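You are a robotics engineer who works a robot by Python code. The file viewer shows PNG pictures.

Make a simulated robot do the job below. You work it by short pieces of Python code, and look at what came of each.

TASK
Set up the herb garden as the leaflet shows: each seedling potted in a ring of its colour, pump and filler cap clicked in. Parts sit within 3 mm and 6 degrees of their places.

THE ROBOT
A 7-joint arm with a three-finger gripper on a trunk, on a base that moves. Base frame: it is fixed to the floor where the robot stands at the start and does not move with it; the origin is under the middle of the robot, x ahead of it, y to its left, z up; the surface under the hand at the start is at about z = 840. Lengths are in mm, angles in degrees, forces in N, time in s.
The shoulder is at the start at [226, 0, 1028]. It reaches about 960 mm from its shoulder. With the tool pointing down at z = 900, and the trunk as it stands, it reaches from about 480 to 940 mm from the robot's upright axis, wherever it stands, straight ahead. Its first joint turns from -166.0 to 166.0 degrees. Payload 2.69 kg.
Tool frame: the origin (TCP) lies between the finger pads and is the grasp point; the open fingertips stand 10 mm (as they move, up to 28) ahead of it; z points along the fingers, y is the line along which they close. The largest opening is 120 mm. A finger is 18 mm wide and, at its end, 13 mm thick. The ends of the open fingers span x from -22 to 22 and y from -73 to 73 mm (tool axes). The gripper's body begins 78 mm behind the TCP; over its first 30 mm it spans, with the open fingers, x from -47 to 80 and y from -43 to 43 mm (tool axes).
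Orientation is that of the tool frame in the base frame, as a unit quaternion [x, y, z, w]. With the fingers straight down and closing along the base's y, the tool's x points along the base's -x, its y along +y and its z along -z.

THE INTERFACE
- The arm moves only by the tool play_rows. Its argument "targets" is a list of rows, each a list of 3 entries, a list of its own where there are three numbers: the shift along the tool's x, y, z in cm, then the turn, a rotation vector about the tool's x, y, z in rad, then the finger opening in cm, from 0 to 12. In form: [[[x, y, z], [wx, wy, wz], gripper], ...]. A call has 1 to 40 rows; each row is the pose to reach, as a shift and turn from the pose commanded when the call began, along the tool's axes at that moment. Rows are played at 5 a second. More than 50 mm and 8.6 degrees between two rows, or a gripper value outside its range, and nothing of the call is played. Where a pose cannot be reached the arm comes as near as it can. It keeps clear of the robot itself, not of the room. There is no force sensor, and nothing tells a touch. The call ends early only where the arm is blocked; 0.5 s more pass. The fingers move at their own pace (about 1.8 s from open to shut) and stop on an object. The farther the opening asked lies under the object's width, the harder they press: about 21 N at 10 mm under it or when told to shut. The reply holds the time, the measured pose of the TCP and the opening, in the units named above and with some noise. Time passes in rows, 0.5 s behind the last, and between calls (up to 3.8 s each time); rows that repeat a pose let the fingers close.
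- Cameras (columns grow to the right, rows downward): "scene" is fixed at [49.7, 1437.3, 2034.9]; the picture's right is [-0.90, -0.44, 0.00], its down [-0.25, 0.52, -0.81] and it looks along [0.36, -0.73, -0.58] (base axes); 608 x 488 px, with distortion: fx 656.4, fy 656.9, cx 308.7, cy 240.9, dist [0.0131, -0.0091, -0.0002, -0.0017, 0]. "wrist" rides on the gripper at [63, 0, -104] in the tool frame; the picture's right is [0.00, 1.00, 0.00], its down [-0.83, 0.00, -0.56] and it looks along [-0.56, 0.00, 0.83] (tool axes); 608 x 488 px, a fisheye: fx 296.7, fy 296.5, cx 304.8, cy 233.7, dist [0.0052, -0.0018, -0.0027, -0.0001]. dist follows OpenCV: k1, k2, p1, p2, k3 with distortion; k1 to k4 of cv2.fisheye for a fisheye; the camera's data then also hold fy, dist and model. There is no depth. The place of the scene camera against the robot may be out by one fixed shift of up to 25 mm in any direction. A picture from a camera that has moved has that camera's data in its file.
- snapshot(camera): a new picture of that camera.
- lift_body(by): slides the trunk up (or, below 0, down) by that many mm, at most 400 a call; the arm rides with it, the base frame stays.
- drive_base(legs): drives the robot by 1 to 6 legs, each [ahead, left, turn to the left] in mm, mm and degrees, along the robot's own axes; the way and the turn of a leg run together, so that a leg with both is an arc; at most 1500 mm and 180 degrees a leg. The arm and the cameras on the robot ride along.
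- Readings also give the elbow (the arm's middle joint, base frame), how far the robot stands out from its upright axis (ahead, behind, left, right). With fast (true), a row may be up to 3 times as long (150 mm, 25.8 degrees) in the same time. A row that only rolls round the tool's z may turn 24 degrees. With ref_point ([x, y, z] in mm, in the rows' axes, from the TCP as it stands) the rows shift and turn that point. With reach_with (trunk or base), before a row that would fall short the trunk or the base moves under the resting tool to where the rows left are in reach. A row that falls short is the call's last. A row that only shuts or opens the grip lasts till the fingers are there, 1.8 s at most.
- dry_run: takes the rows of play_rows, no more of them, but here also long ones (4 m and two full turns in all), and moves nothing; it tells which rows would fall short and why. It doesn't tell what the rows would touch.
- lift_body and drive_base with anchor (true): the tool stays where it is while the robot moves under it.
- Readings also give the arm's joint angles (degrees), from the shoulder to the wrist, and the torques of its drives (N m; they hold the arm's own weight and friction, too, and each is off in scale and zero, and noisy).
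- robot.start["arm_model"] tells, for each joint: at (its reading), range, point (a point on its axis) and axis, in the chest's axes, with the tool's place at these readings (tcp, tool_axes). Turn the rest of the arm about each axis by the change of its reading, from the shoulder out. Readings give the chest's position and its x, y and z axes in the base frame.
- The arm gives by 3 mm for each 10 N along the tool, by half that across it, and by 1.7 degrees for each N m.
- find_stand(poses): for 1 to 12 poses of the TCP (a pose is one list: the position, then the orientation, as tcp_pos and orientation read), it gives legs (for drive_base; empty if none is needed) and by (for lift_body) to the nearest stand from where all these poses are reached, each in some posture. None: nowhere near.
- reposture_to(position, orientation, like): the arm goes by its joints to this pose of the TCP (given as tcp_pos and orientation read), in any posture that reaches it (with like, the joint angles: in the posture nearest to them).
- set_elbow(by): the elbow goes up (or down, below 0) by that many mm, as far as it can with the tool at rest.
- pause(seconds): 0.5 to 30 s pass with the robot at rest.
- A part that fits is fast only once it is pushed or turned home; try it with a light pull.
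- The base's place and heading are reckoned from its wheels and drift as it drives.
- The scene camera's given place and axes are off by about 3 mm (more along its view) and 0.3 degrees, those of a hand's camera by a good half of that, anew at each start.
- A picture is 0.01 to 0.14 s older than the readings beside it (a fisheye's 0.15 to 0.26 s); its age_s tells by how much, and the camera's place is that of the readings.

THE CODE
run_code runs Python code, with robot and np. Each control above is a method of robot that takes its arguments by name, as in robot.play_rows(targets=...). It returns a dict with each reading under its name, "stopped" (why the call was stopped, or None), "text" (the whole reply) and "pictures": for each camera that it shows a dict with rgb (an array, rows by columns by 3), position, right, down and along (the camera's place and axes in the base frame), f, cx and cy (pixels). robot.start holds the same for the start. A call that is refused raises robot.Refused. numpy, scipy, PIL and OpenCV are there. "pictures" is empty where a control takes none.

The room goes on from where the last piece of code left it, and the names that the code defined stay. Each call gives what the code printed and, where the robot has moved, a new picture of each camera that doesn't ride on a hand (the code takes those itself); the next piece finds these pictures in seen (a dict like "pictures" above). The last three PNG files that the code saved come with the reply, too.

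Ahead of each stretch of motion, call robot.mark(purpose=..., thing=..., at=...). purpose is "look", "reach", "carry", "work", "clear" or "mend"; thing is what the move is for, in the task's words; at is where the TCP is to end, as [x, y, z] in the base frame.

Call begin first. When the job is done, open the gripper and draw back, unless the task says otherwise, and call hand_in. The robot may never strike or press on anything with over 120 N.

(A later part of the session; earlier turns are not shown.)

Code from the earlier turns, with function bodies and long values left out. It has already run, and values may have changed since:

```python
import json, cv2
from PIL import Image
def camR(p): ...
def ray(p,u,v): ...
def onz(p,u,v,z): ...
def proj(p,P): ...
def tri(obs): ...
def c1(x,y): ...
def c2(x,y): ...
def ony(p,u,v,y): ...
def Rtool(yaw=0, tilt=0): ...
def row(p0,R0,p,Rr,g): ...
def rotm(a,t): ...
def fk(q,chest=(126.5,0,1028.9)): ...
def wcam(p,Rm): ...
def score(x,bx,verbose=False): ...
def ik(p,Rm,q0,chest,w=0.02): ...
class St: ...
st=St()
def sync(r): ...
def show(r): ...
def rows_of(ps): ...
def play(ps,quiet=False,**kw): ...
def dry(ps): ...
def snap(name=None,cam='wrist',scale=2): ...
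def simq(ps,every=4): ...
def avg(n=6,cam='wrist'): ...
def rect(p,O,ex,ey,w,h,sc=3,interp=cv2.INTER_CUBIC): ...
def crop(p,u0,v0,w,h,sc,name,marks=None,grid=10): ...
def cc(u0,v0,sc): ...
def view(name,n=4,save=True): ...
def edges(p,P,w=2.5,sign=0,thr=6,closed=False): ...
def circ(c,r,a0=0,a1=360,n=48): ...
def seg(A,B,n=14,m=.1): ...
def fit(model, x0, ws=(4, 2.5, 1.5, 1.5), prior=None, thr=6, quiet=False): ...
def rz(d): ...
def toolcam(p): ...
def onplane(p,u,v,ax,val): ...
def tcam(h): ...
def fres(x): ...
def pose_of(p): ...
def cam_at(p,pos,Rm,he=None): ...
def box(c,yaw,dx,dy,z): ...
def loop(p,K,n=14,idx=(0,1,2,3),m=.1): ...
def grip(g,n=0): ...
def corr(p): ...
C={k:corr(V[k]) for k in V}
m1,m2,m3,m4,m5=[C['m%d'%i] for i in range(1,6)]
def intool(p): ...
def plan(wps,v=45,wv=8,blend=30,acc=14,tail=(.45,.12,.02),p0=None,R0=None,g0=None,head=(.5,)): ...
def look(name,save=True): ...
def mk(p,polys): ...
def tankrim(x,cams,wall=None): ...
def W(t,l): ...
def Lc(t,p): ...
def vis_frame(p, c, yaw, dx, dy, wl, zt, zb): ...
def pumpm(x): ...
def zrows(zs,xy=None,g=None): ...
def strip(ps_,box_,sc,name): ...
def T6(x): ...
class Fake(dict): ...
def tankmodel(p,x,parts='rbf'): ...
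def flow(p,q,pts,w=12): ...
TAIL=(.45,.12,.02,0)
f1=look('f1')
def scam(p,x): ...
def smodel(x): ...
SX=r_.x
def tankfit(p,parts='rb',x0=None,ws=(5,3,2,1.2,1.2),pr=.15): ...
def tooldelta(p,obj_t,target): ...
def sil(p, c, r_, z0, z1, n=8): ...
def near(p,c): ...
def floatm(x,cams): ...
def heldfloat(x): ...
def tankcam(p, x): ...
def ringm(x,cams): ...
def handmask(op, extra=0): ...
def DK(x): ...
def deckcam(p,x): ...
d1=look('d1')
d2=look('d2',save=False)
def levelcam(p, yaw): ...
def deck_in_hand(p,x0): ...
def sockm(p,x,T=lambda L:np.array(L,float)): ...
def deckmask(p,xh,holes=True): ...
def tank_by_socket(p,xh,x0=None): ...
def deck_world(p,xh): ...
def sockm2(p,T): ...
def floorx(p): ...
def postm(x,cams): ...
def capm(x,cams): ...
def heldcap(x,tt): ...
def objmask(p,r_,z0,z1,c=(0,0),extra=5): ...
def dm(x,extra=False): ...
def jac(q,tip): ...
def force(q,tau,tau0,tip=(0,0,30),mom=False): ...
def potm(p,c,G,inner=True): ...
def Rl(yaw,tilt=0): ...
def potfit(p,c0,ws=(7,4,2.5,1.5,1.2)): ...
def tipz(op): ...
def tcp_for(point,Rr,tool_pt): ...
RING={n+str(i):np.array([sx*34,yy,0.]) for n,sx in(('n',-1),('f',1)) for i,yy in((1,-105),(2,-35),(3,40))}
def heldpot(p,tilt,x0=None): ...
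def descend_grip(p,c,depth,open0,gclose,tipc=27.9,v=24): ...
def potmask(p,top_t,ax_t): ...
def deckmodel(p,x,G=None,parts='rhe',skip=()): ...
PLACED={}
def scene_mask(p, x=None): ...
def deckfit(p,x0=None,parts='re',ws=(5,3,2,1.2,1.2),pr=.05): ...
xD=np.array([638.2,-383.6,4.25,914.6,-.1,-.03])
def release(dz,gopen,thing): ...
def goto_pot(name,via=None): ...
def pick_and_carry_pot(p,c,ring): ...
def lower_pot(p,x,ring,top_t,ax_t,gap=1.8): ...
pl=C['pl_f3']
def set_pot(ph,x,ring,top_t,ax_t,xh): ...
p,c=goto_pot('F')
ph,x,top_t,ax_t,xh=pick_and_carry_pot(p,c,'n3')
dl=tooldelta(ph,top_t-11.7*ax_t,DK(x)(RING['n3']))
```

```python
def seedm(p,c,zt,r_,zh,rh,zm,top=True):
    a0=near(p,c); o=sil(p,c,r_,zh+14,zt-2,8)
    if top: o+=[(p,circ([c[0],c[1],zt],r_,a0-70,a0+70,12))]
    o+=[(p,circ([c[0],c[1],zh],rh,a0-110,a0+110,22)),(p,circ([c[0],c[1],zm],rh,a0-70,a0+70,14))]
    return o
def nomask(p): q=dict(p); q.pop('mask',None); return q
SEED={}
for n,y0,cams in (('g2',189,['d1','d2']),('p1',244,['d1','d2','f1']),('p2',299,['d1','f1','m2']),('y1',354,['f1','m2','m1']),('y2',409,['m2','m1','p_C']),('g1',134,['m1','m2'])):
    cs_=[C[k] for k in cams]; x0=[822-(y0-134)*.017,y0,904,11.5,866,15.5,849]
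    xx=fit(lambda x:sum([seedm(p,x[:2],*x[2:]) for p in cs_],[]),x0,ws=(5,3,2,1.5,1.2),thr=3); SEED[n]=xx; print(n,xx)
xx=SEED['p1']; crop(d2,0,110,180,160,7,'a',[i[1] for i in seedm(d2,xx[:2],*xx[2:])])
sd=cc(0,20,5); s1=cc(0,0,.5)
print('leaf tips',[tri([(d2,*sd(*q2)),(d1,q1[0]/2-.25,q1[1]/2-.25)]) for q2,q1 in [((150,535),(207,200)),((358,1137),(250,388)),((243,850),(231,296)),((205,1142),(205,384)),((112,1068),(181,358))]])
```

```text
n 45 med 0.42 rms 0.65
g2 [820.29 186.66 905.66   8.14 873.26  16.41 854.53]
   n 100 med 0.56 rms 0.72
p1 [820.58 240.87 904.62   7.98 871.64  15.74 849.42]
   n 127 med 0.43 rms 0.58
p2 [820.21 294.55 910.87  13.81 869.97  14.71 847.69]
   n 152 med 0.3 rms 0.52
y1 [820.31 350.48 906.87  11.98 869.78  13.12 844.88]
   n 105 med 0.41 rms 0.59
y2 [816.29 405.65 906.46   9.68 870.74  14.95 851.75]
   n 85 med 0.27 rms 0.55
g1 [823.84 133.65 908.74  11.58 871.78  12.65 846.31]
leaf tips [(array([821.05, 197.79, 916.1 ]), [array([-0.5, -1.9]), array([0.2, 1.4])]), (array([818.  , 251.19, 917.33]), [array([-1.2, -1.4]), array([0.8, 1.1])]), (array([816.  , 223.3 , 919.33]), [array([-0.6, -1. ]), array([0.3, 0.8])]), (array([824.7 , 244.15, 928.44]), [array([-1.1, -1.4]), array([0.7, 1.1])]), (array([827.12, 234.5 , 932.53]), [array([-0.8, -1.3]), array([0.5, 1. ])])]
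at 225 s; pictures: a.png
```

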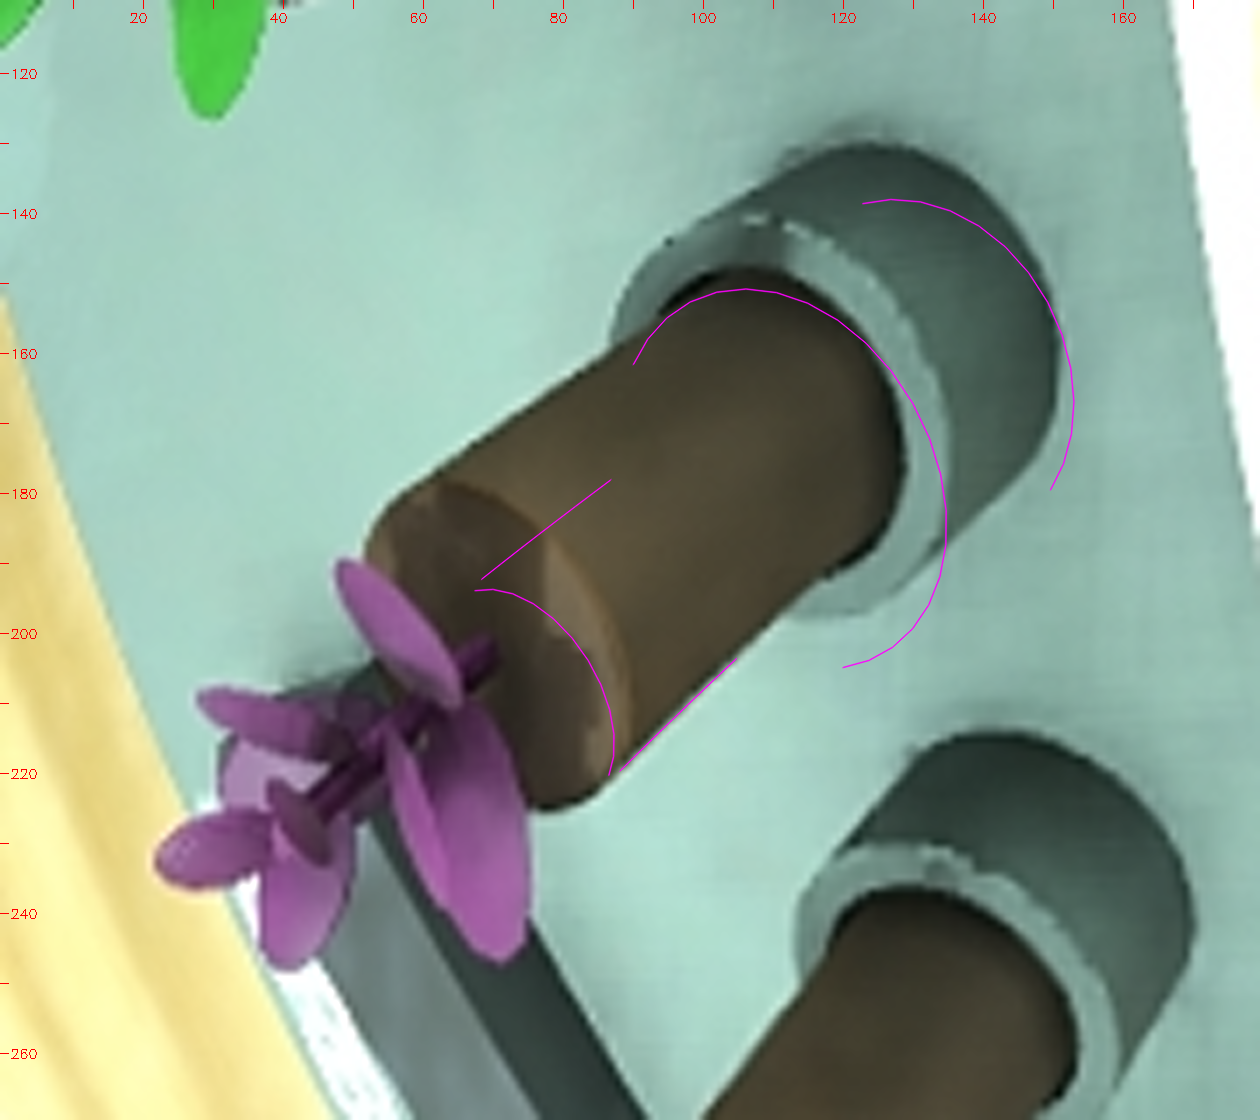

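```python
print(onz(d2,*sd(357,910),908), onz(d2,*sd(215,310),908))
for n,y0,cams in (('g2',182,['d1','d2']),('p1',237,['d1','d2','f1']),('p2',293,['d1','d2','f1']),('y1',349,['f1','m2','m3','p_C']),('y2',404,['m2','m3','p_C']),('g1',128,['m1','p_A'])):
    cs_=[nomask(C[k]) if k in('d2',) else C[k] for k in cams]; x0=[821.5-(y0-134)*.017,y0,908,11.3,868,15.8,849]
    xx=fit(lambda x:sum([seedm(p,x[:2],*x[2:]) for p in cs_],[]),x0,ws=(5,3,2,1.5,1.2),thr=3,prior=[9,9,9,.1,9,.1,9]); SEED[n]=xx; print(n,xx)
xx=SEED['p1']; crop(d2,0,20,180,260,5,'a',[i[1] for k in('p1','g2','p2') for i in seedm(d2,SEED[k][:2],*SEED[k][2:])])
crop(m3,0,180,170,130,7,'b',[i[1] for k in('y1','y2') for i in seedm(m3,SEED[k][:2],*SEED[k][2:])])
```

```text
[817.07 235.03 908.  ] [817.54 183.22 908.  ]
   n 100 med 0.36 rms 0.81
g2 [826.44 181.91 904.13  11.97 864.36  17.48 844.68]
   n 164 med 0.25 rms 0.59
p1 [823.1  237.43 903.76  11.76 867.29  16.96 847.92]
   n 152 med 0.36 rms 0.6
p2 [821.89 292.31 906.92  11.88 870.96  15.86 846.76]
   n 201 med 0.44 rms 0.75
y1 [821.28 347.71 911.59  11.97 868.42  14.03 844.41]
   n 121 med 0.5 rms 0.67
y2 [821.07 401.9  902.64  12.08 870.09  16.28 844.58]
code59:4: RuntimeWarning: invalid value encountered in arccos
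  v=np.array(p['position'])[:2]-np.array(c[:2]); dd=np.linalg.norm(v); a0=np.arctan2(v[1],v[0]); da=np.arccos(r_/dd)
code17:25: RuntimeWarning: invalid value encountered in cast
  if 'mask' in p: ok&=~p['mask'][np.clip(uv[:,1].astype(int),0,487),np.clip(uv[:,0].astype(int),0,607)]
   n 88 med 0.27 rms 0.57
g1 [825.3  128.52 902.    11.32 869.8   15.83 842.28]
at 225 s; pictures: a.png, b.png
```

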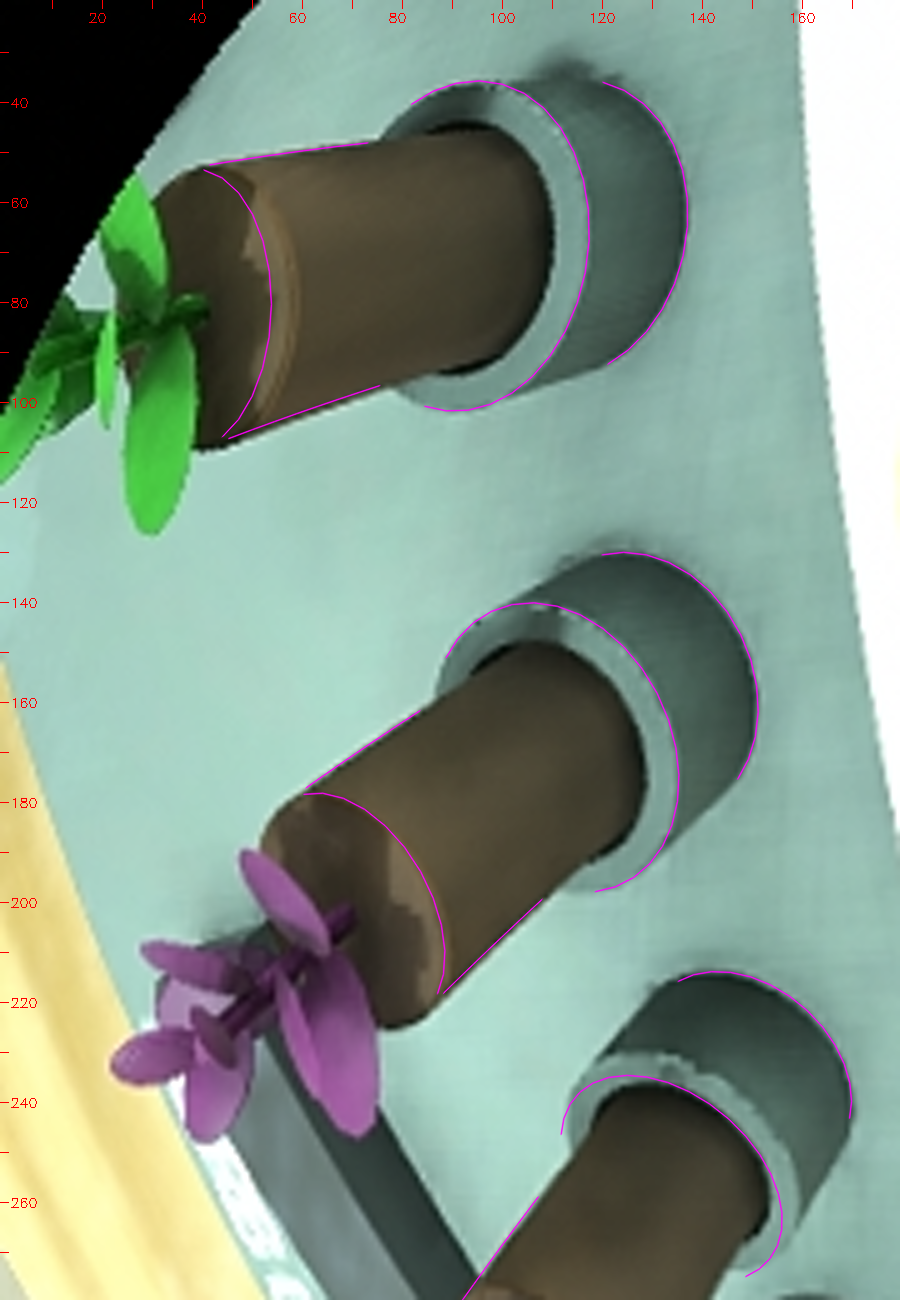

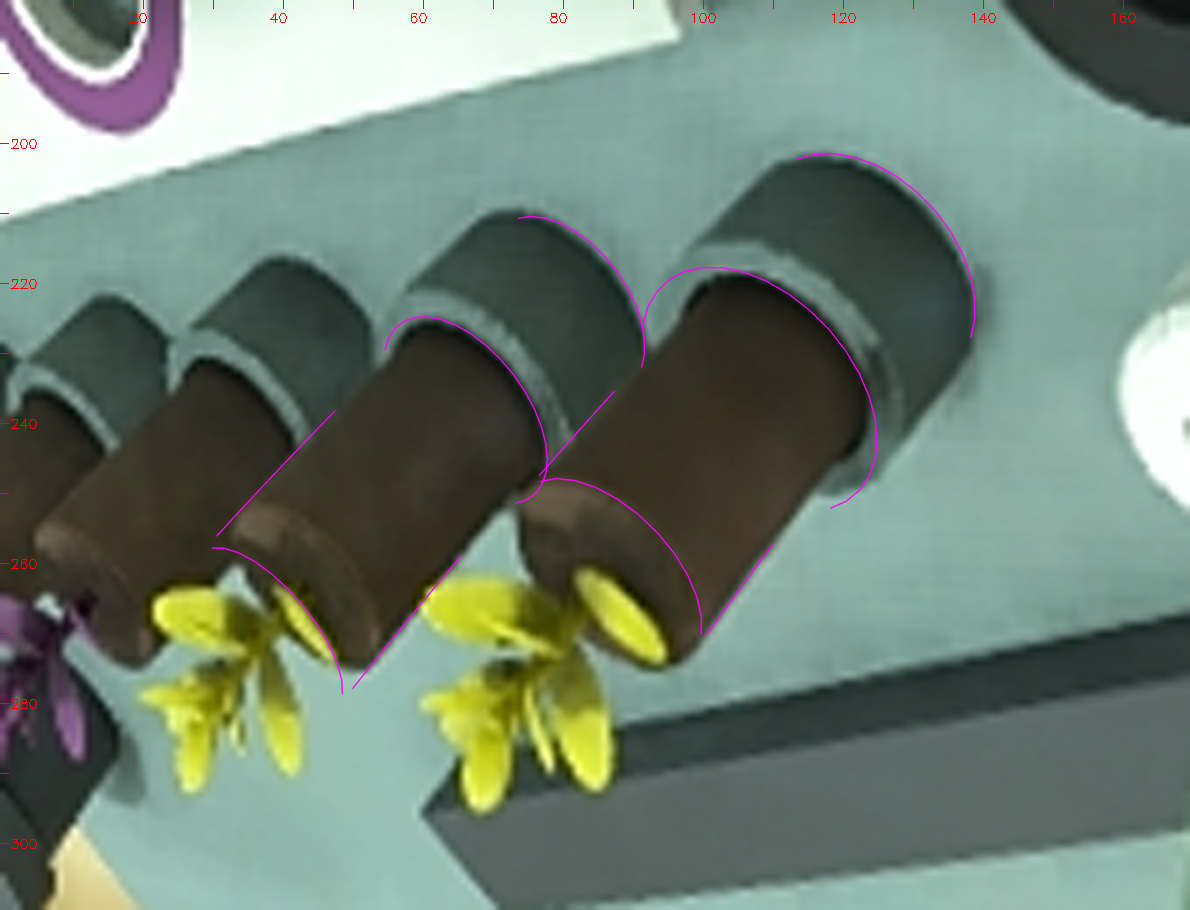

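```python
import inspect
print(st.p,st.g,PLACED,SEED,TAIL, RING)
p=look('now')
```

```text
[ 600.99 -347.22  946.2 ] 28.0 {'f1': 'pot', 'n1': 'pot', 'f2': 'pot', 'n2': 'pot', 'f3': 'pot'} {'g2': array([826.44, 181.91, 904.13,  11.97, 864.36,  17.48, 844.68]), 'p1': array([823.1 , 237.43, 903.76,  11.76, 867.29,  16.96, 847.92]), 'p2': array([821.89, 292.31, 906.92,  11.88, 870.96,  15.86, 846.76]), 'y1': array([821.28, 347.71, 911.59,  11.97, 868.42,  14.03, 844.41]), 'y2': array([821.07, 401.9 , 902.64,  12.08, 870.09,  16.28, 844.58]), 'g1': array([825.3 , 128.52, 902.  ,  11.32, 869.8 ,  15.83, 842.28])} (0.45, 0.12, 0.02, 0) {'n1': array([ -34., -105.,    0.]), 'n2': array([-34., -35.,   0.]), 'n3': array([-34.,  40.,   0.]), 'f1': array([  34., -105.,    0.]), 'f2': array([ 34., -35.,   0.]), 'f3': array([34., 40.,  0.])}
now snap-cmd [-0.72  0.7   1.03] [-0.17 -0.22 -0.12]
at 225 s; pictures: v.png
```

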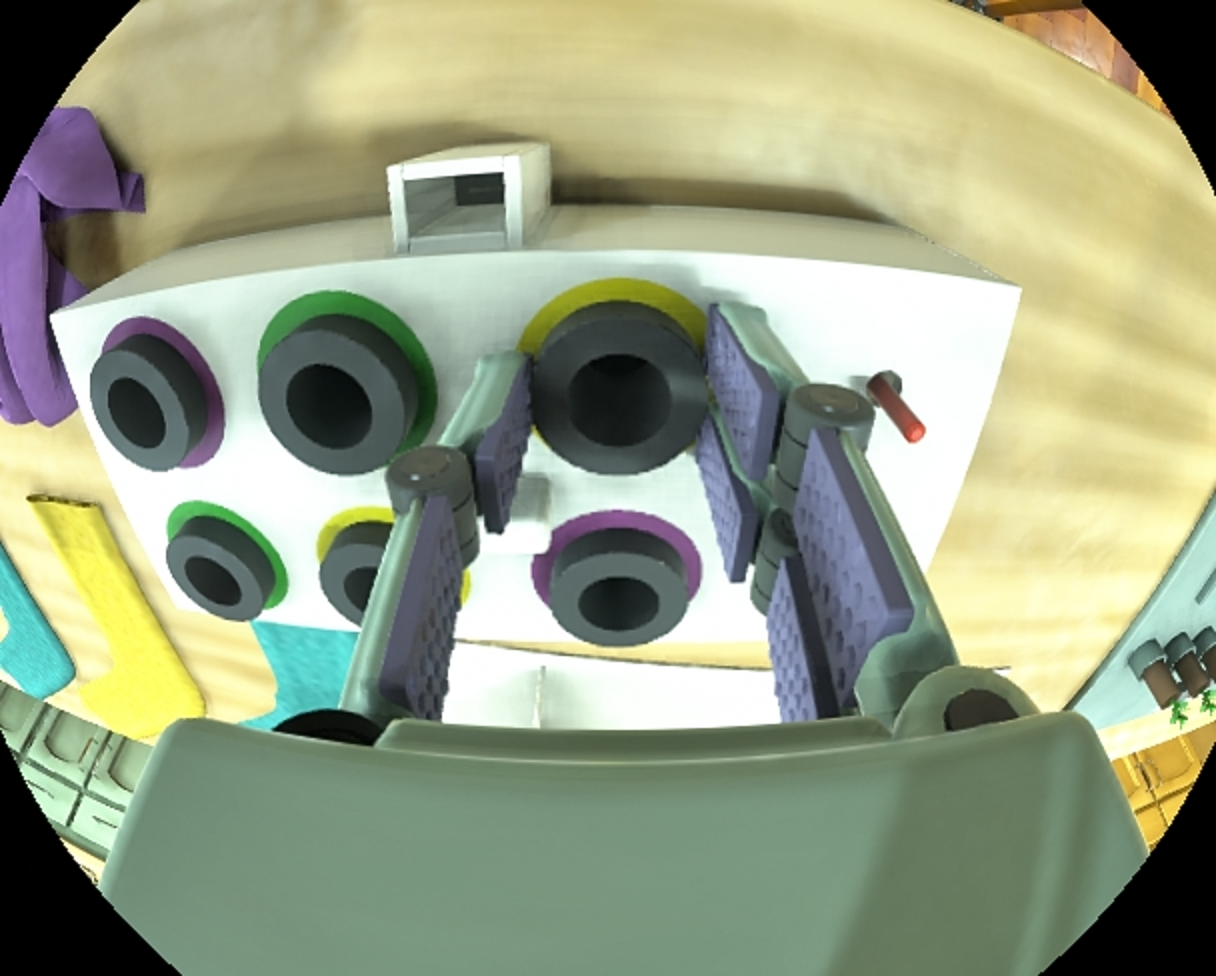

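```python
sc=scam(avg(8,'scene'),SX)
Image.fromarray(cv2.resize(sc['rgb'],None,fx=2,fy=2,interpolation=cv2.INTER_CUBIC)).save('s.png')
uv=proj(sc,[[822,128,904],[820,402,904]]); print(uv)
u0=int(uv[:,0].min()-40); v0=int(uv[:,1].min()-40)
crop(sc,u0,v0,150,150,7,'c',marks=[circ([*SEED[k][:2],904],12) for k in SEED])
print(list(C.keys()))
```

```text
[[265.29 260.65]
 [213.61 318.66]]
['m1', 'm2', 'm3', 'm4', 'm5', 't1', 't2', 't3', 't4', 't5', 't6', 't7', 't8', 't9', 't10', 't11', 't12', 't13', 'f1', 'f2', 'f3', 't14', 't15', 't16', 't17', 't18', 'g1', 'g2', 't19', 't20', 't21', 't22', 'd1', 'd2', 'd3', 'd4', 'd5', 'd6', 'd7', 'k1', 'k2', 'k3', 'k4', 'k5', 'k6', 'k7', 'k8', 'k9', 'p1', 'p2', 'p3', 'p4', 'p_C', 'pg', 'ph_n1', 'pl_n1', 'p_A', 'ph_f2', 'pl_f2', 'p_D', 'ph_n2', 'pl_n2', 'p_E', 'ph_f3', 'pl_f3', 'p_F', 'ph_n3', 'pl_n3', 'now']
at 225 s; pictures: s.png, c.png
```

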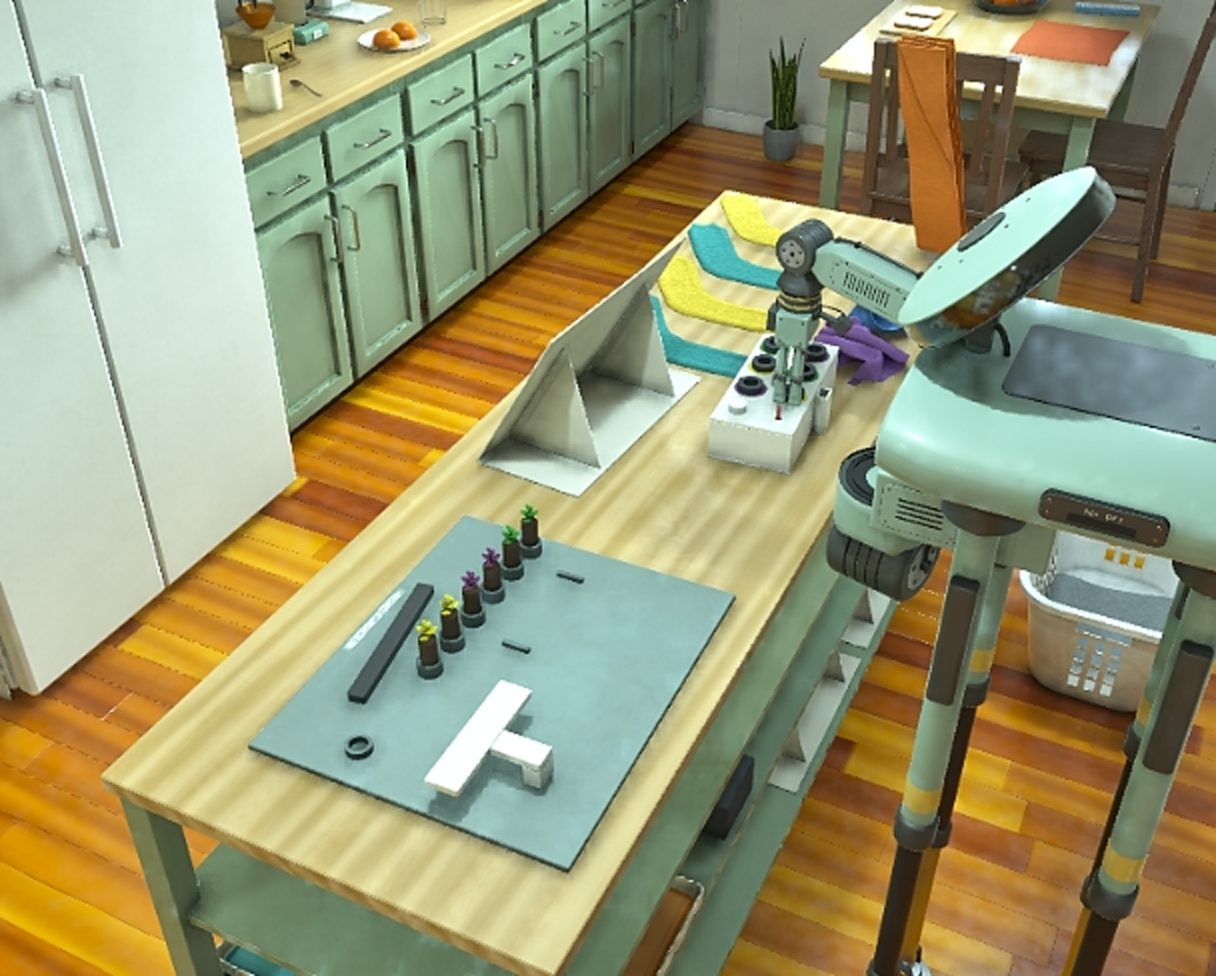

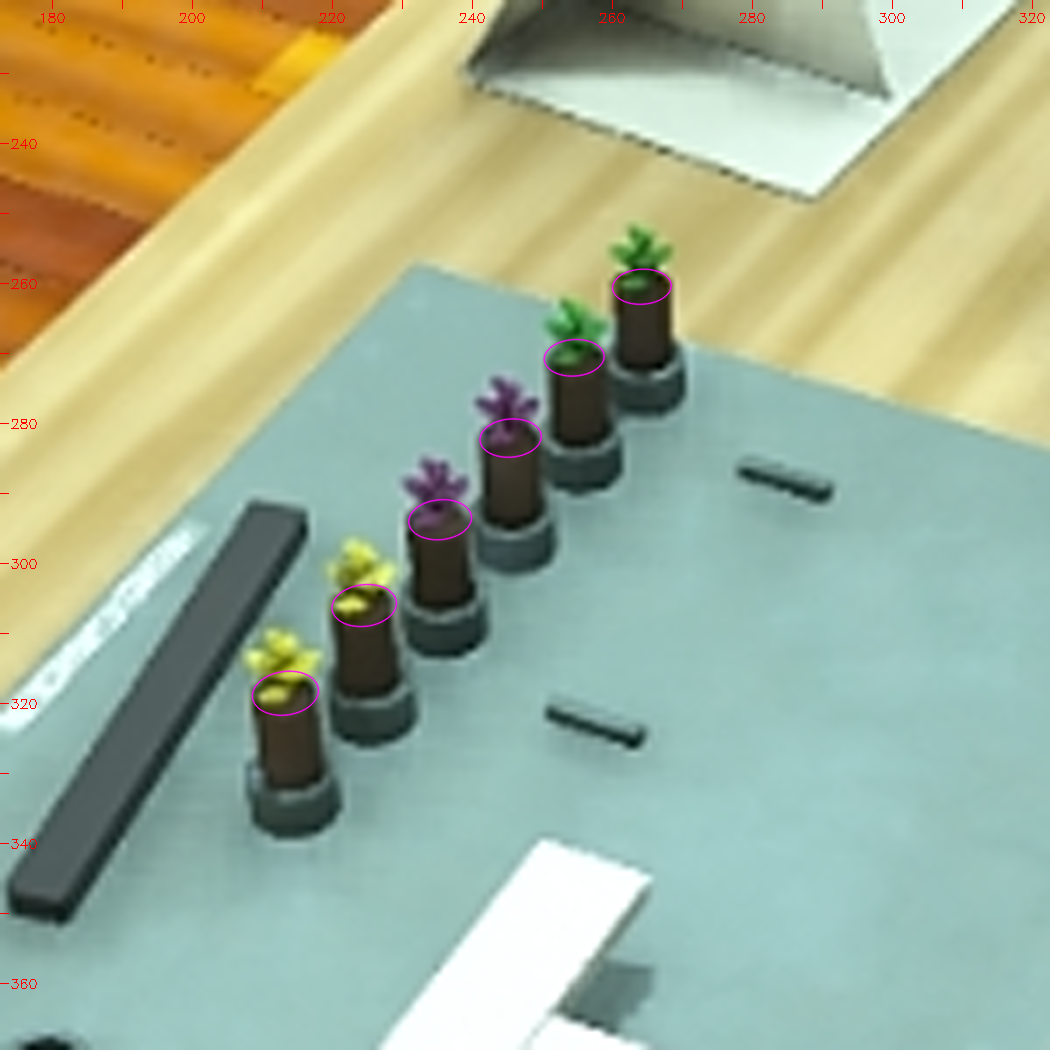

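```python
tiles=[]
for k in ['p1','p2','p_C','p_A','p_D','p_E','p_F','d1','k1','k2']:
    p=C[k]; print(k,np.round(p['position']),np.round(proj(p,[[*SEED[s][:2],904] for s in ['g1','g2','p1','p2','y1','y2']])).tolist())
```

```text
p1 [ 806.  513. 1039.] [[-55.0, -68.0], [-44.0, -70.0], [-25.0, -76.0], [0.0, -79.0], [39.0, -76.0], [96.0, -62.0]]
p2 [ 809.  509. 1008.] [[-70.0, -59.0], [-63.0, -62.0], [-48.0, -70.0], [-27.0, -76.0], [7.0, -78.0], [64.0, -70.0]]
p_C [ 701.  482. 1050.] [[-27.0, 232.0], [-6.0, 237.0], [21.0, 238.0], [57.0, 242.0], [107.0, 247.0], [171.0, 253.0]]
p_A [ 827.  132. 1051.] [[298.0, 55.0], [408.0, 71.0], [499.0, 90.0], [561.0, 113.0], [603.0, 134.0], [630.0, 150.0]]
p_D [ 485.  362. 1051.] [[108.0, 374.0], [142.0, 384.0], [181.0, 391.0], [224.0, 397.0], [271.0, 401.0], [317.0, 403.0]]
p_E [ 510.  243. 1050.] [[184.0, 384.0], [229.0, 391.0], [278.0, 394.0], [328.0, 396.0], [376.0, 395.0], [419.0, 391.0]]
p_F [ 523.  155. 1050.] [[259.0, 389.0], [308.0, 392.0], [359.0, 391.0], [405.0, 388.0], [447.0, 384.0], [482.0, 379.0]]
d1 [ 719.  187. 1049.] [[104.0, -19.0], [105.0, 71.0], [125.0, 164.0], [147.0, 242.0], [168.0, 300.0], [185.0, 342.0]]
k1 [ 838.  403. 1044.] [[369.0, -226.0], [366.0, -211.0], [368.0, -180.0], [365.0, -128.0], [356.0, -45.0], [342.0, 62.0]]
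k2 [838. 400. 994.] [[378.0, -240.0], [377.0, -235.0], [386.0, -218.0], [389.0, -178.0], [383.0, -84.0], [362.0, 75.0]]
at 225 s; pictures: none, as the robot has not moved
```

```python
crop(C['p_A'],250,0,320,170,4,'a')
crop(C['p_C'],0,170,260,150,5,'b')
crop(C['d1'],60,0,180,330,3,'c')
```

```text
at 225 s; pictures: a.png, b.png, c.png
```

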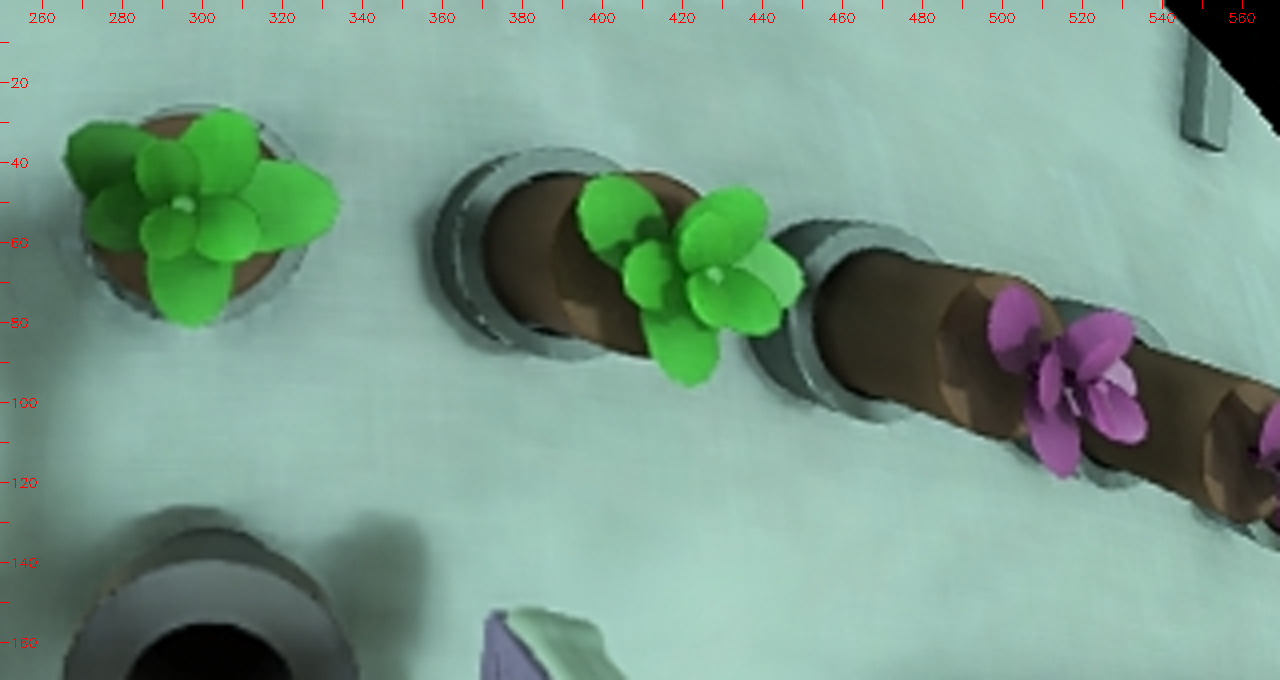

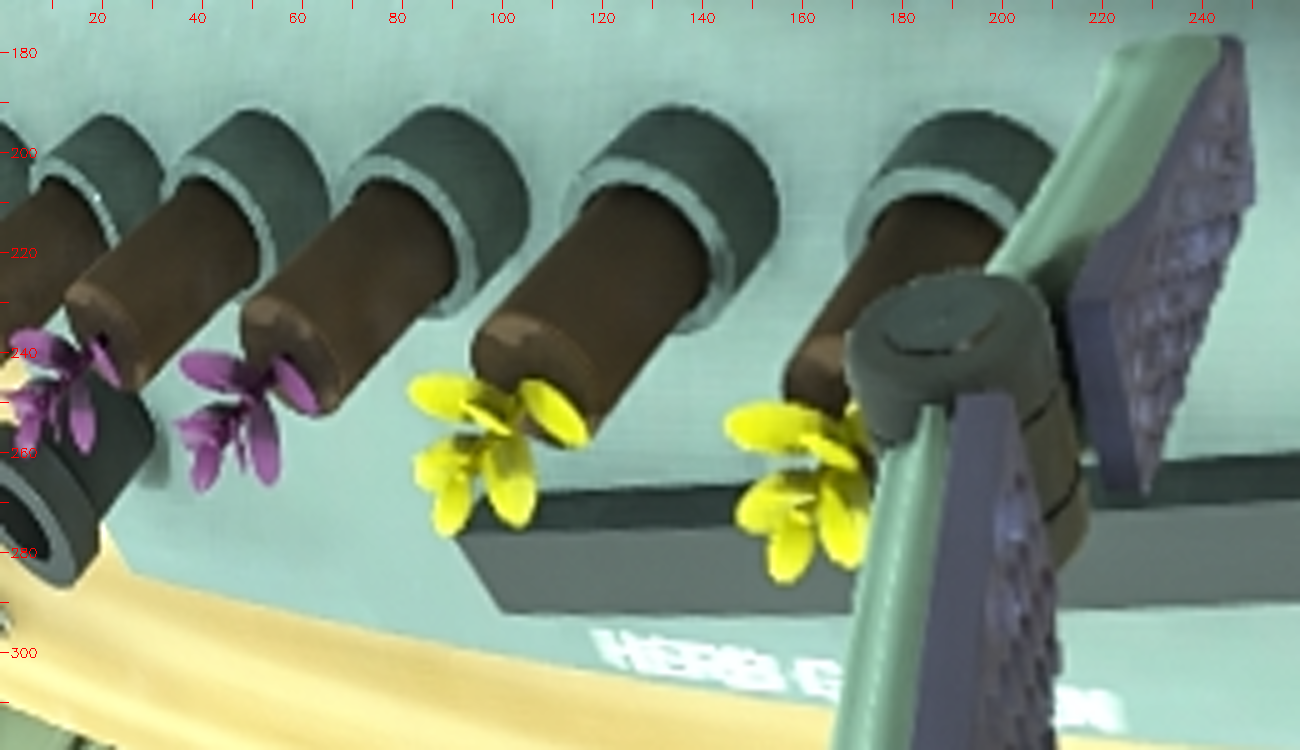

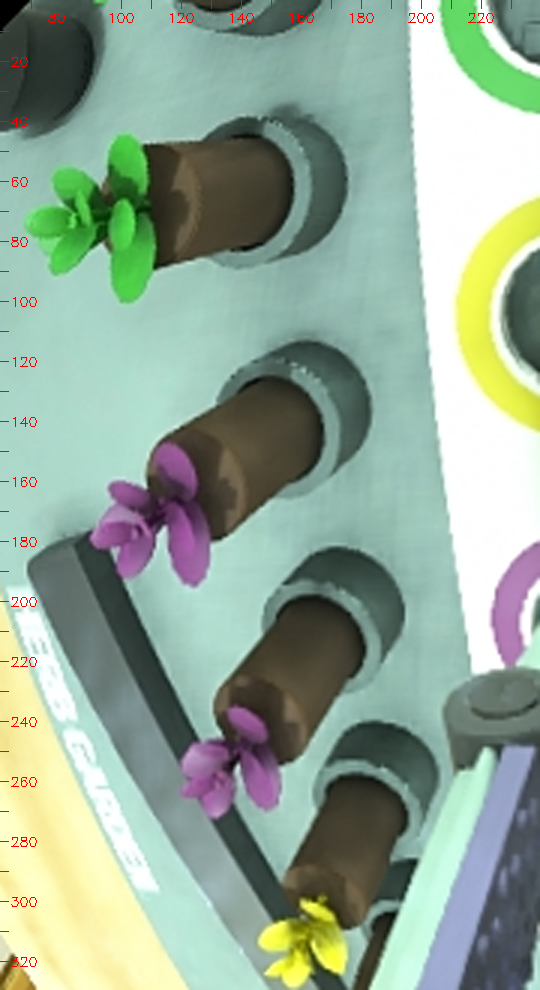

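```python
ims=[look('now',save=False)['rgb'].astype(float) for i in range(6)]
p=dict(C['now']); m=np.mean(ims,0); p['lin']=m
p['rgb']=np.clip((m/70)**.8*255,0,255).astype(np.uint8)
p['mask']=handmask(p['open'],-3)
c=potfit(p,DK(xD)(RING['n3'])+[0,0,11.8]); print(c)
crop(p,260,140,100,110,9,'a',marks=[circ(c,12.3),circ(c-[0,0,42],12.3)])
crop(p,260,140,100,110,9,'b')
```

```text
now snap-cmd [-0.72  0.7   1.03] [-0.17 -0.22 -0.12]
now snap-cmd [-0.72  0.7   1.03] [-0.17 -0.22 -0.12]
now snap-cmd [-0.72  0.7   1.03] [-0.17 -0.22 -0.12]
now snap-cmd [-0.72  0.7   1.03] [-0.17 -0.22 -0.12]
now snap-cmd [-0.72  0.7   1.03] [-0.17 -0.22 -0.12]
now snap-cmd [-0.72  0.7   1.03] [-0.17 -0.22 -0.12]
   n 52 med 0.16 rms 0.43
[ 600.56 -346.6   927.43]
at 225 s; pictures: a.png, b.png
```

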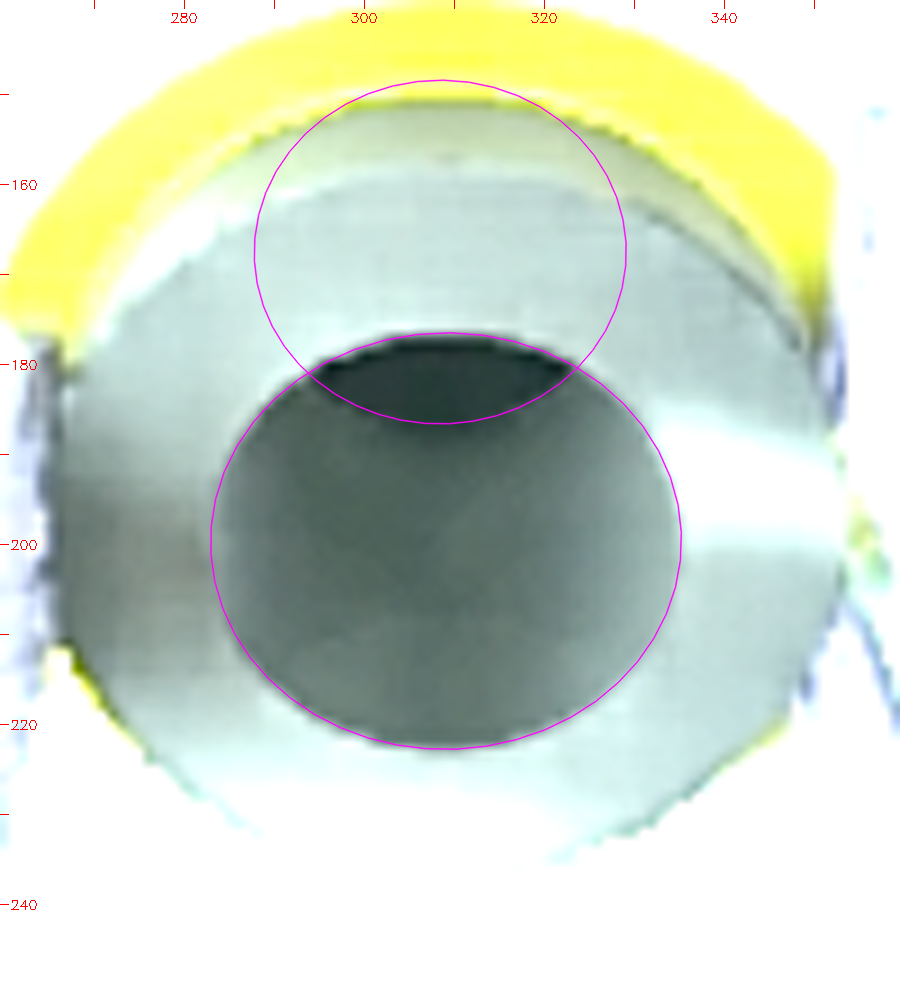

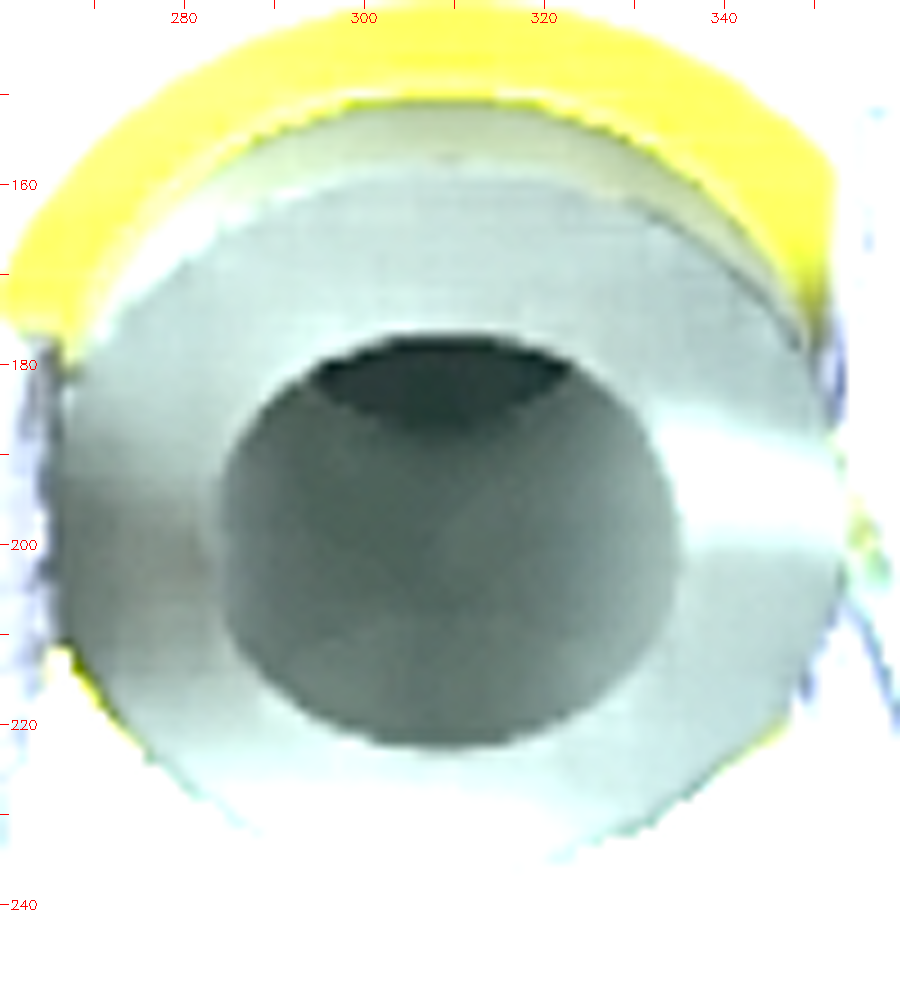

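```python
release(0,53,'pot'); PLACED['n3']='pot'
S0={'g1':(824,128),'g2':(823,182.5),'p1':(822.3,237.3),'p2':(821.6,292.2),'y1':(821,347.3),'y2':(820.3,402)}
ZT=904.
Rg=Rl(0,10); hov=tcp_for([*S0['g1'],ZT+42],Rg,[0,0,27.9]); print(hov)
robot.mark(purpose='reach',thing='green seedling',at=[float(a) for a in hov-[0,0,50]])
ps=plan([((st.p[0],st.p[1],990),None,53),((700,-60,1005),Rl(0,6),48),((hov[0]-12,hov[1]-25,1000),Rg,44),(hov,Rg,44)],tail=TAIL,blend=24)
simq(ps); print(dry(ps))
play(ps)
p=look('s_g1')
```

```text
[819.16 128.   973.48]
0 [ 600.99 -347.21  953.11] [104.1  103.41 -80.33  87.8  103.23 -99.91 -18.26] 0.0
4 [ 630.49 -261.64  994.47] [103.09 107.31 -75.14  97.63 109.62 -99.93  -4.13] 0.0
8 [ 688.41  -93.63 1003.24] [ 93.73 112.54 -71.66 112.57 115.81 -92.12  23.6 ] 0.0
12 [ 778.15   58.87 1001.35] [ 69.98 118.74 -77.64 109.25 114.99 -84.52  42.98] 0.0
16 [818.55 126.74 974.81] [ 56.94 118.71 -84.37 105.3  111.47 -80.99  49.92] 0.0
19 [819.16 128.   973.48] [ 56.7  118.65 -84.57 105.28 111.35 -80.87  50.07] 0.0
every row is in reach
t 230.3 tcp [819.4, 128.9, 971.0] err [ 0.24  0.9  -2.48] rot [-0.21  0.02 -0.25] open 43.9 stopped None
  q [54.9, 110.1, -78.5, 105.3, 104.3, -89.4, 53.4] tau [0.98, 15.49, 11.13, 0.16, -0.2, 0.29, 0.03] base [90.9, 120.1, 0.2] chest [218.1, 118.7, 1027.0]
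s_g1 snap-cmd [-0.24  1.37 -1.14] [-0.22  0.05 -0.31]
at 230 s; pictures: scene, v.png
```

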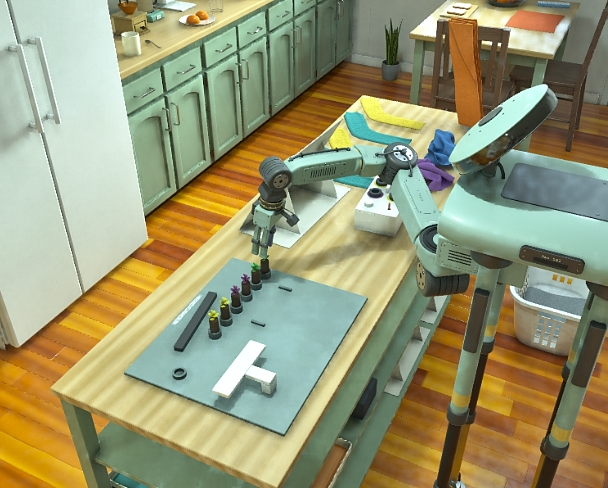

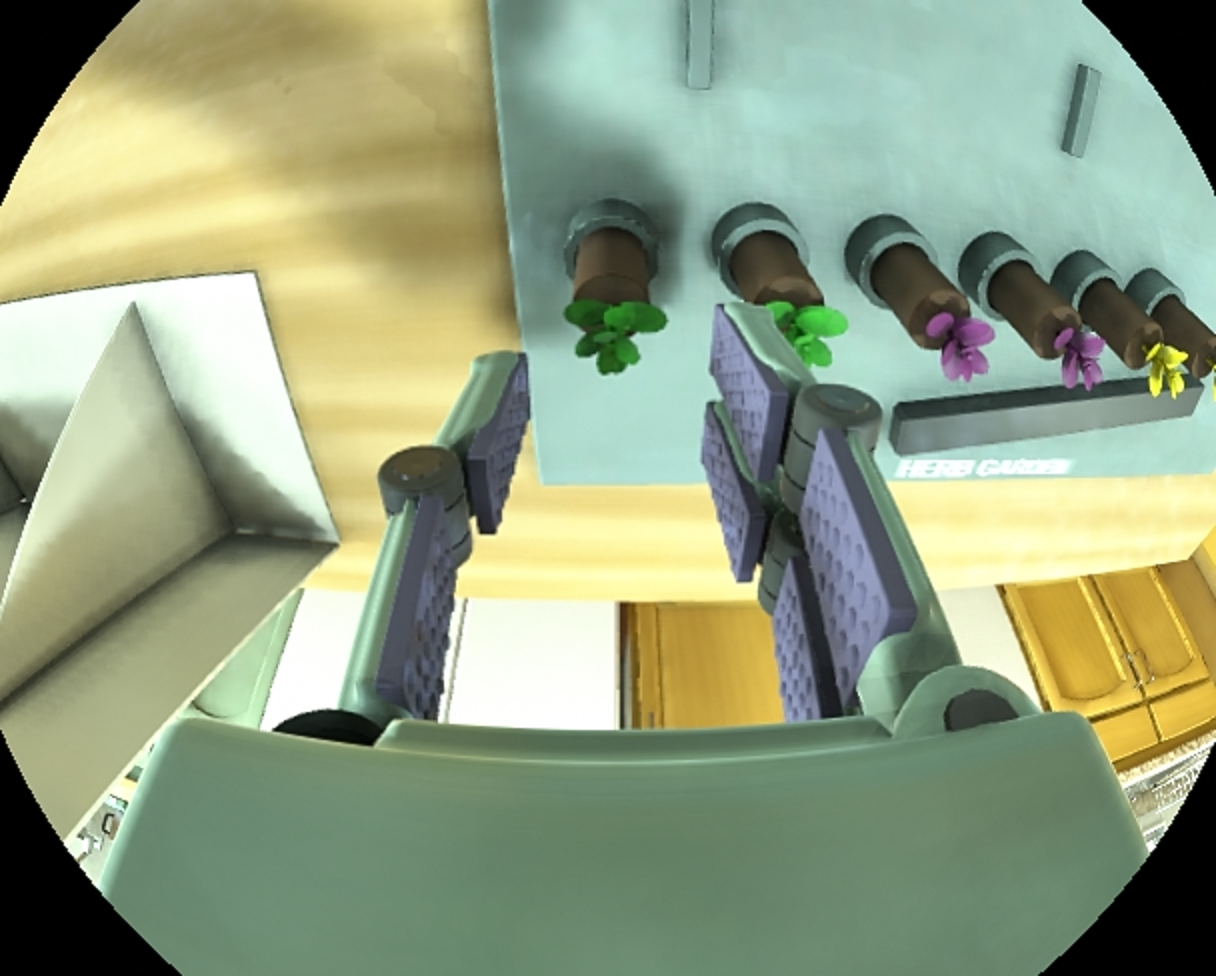

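```python
def lookn(name,n=4):
    ims=[corr(view(name,save=False))['rgb'].astype(float) for i in range(n-1)]
    p=look(name,save=False); m=np.mean(ims+[p['rgb'].astype(float)],0); p['lin']=m; p['rgb']=np.round(m).astype(np.uint8); return p
p=lookn('s_g1')
def leafmask(p):
    hsv=cv2.cvtColor(p['rgb'],cv2.COLOR_RGB2HSV).astype(int); h,s,v=hsv[...,0],hsv[...,1],hsv[...,2]
    m=((h>45)&(h<72)&(s>130))|((h>135)&(h<165)&(s>90))|((h>24)&(h<38)&(s>170))
    return cv2.dilate(m.astype(np.uint8),np.ones((5,5),np.uint8))>0
p['mask']=handmask(p['open'],-2)|leafmask(p)
names=['g1','g2','p1','p2','y1']
def md(x):
    o=[]
    for i,k in enumerate(names):
        c=x[5+2*i:7+2*i]; a0=near(p,c)
        o+=sil(p,c,x[1],x[2]+16,x[0]-2,8)
        o+=[(p,circ([*c,x[0]],x[1],a0-70,a0+70,12)),(p,circ([*c,x[2]],x[3],a0-110,a0+110,22)),(p,circ([*c,x[4]],x[3],a0-70,a0+70,14))]
    return o
x0=np.r_[904,11.7,867,16.5,849,np.array([S0[k] for k in names]).ravel()]
x=fit(md,x0,ws=(3,2,1.5,1.2),thr=3,prior=[9,9,9,9,.01]+[9]*10); print(x)
q=dict(p); q['rgb']=np.clip((p['lin']/255)**.6*255,0,255).astype(np.uint8)
crop(q,270,85,160,120,7,'a',marks=[m[1] for m in md(x)])
crop(q,410,95,180,110,7,'b',marks=[m[1] for m in md(x)])
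```

```text
s_g1 snap-cmd [-0.24  1.37 -1.14] [-0.22  0.05 -0.31]
   n 293 med 0.13 rms 0.35
[904.32  11.85 867.93  16.96 849.   823.7  127.12 822.79 182.13 821.92 236.87 821.   291.82 820.16 346.62]
at 230 s; pictures: a.png, b.png
```

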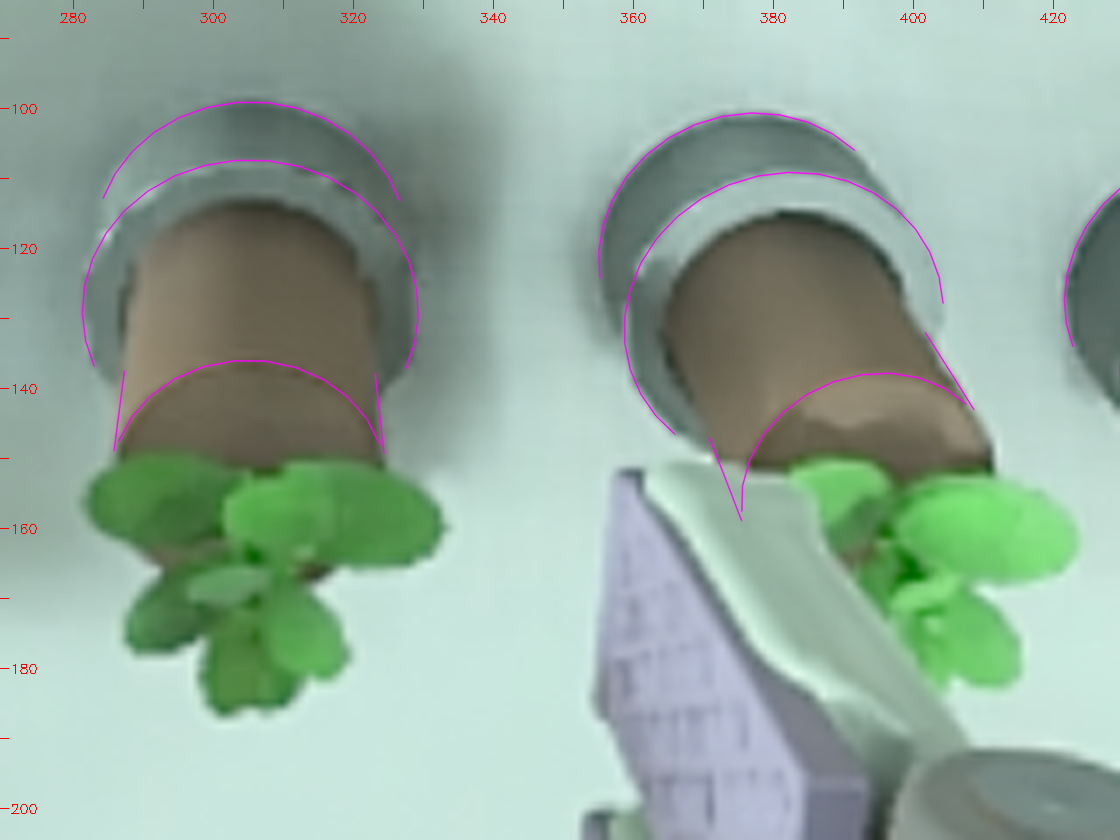

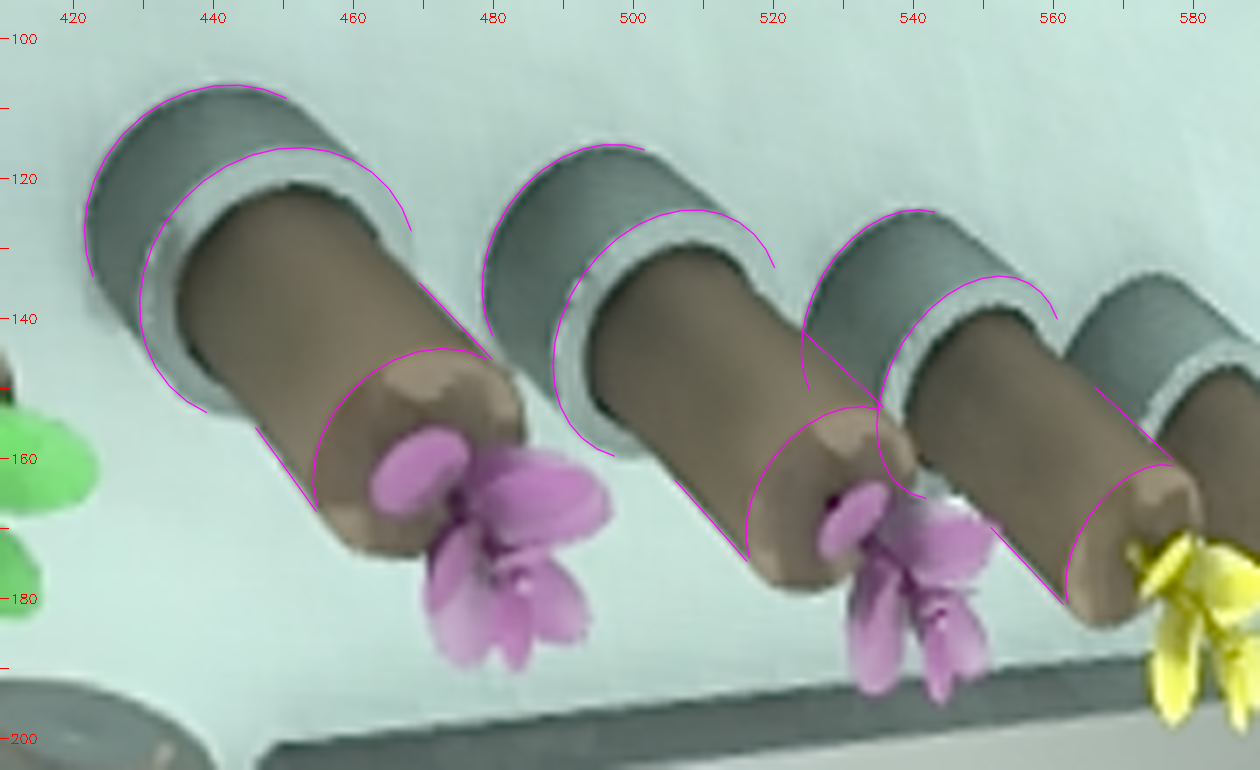

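```python
SP={k:x[5+2*i:7+2*i].copy() for i,k in enumerate(names)}; SP['y2']=SP['y1']+[-.9,54.9]
SG=dict(zt=x[0],r=x[1],zh=x[2],rh=x[3],zm=x[4])
c=np.r_[SP['g1'],SG['zt']]
r=descend_grip(p,c,8.,40,10,tipc=28.1)
p=lookn('sg_g1'); q=dict(p); q['rgb']=np.clip((p['lin']/255)**.7*255,0,255).astype(np.uint8)
crop(q,230,110,160,170,6,'a')
```

```text
t 232.7 tcp [819.0, 125.9, 924.2] err [-0.09  0.01 -0.94] rot [-0.21  0.13 -0.25] open 28.1 stopped None
  q [55.5, 106.8, -82.6, 108.7, 100.0, -85.8, 54.8] tau [0.45, 16.22, 11.34, 0.28, -0.13, 0.2, 0.01] base [90.9, 120.1, 0.2] chest [218.0, 119.3, 1028.6]
sg_g1 snap-cmd [-1.22  1.12 -0.04] [-0.2   0.15 -0.31]
at 233 s; pictures: scene, a.png
```

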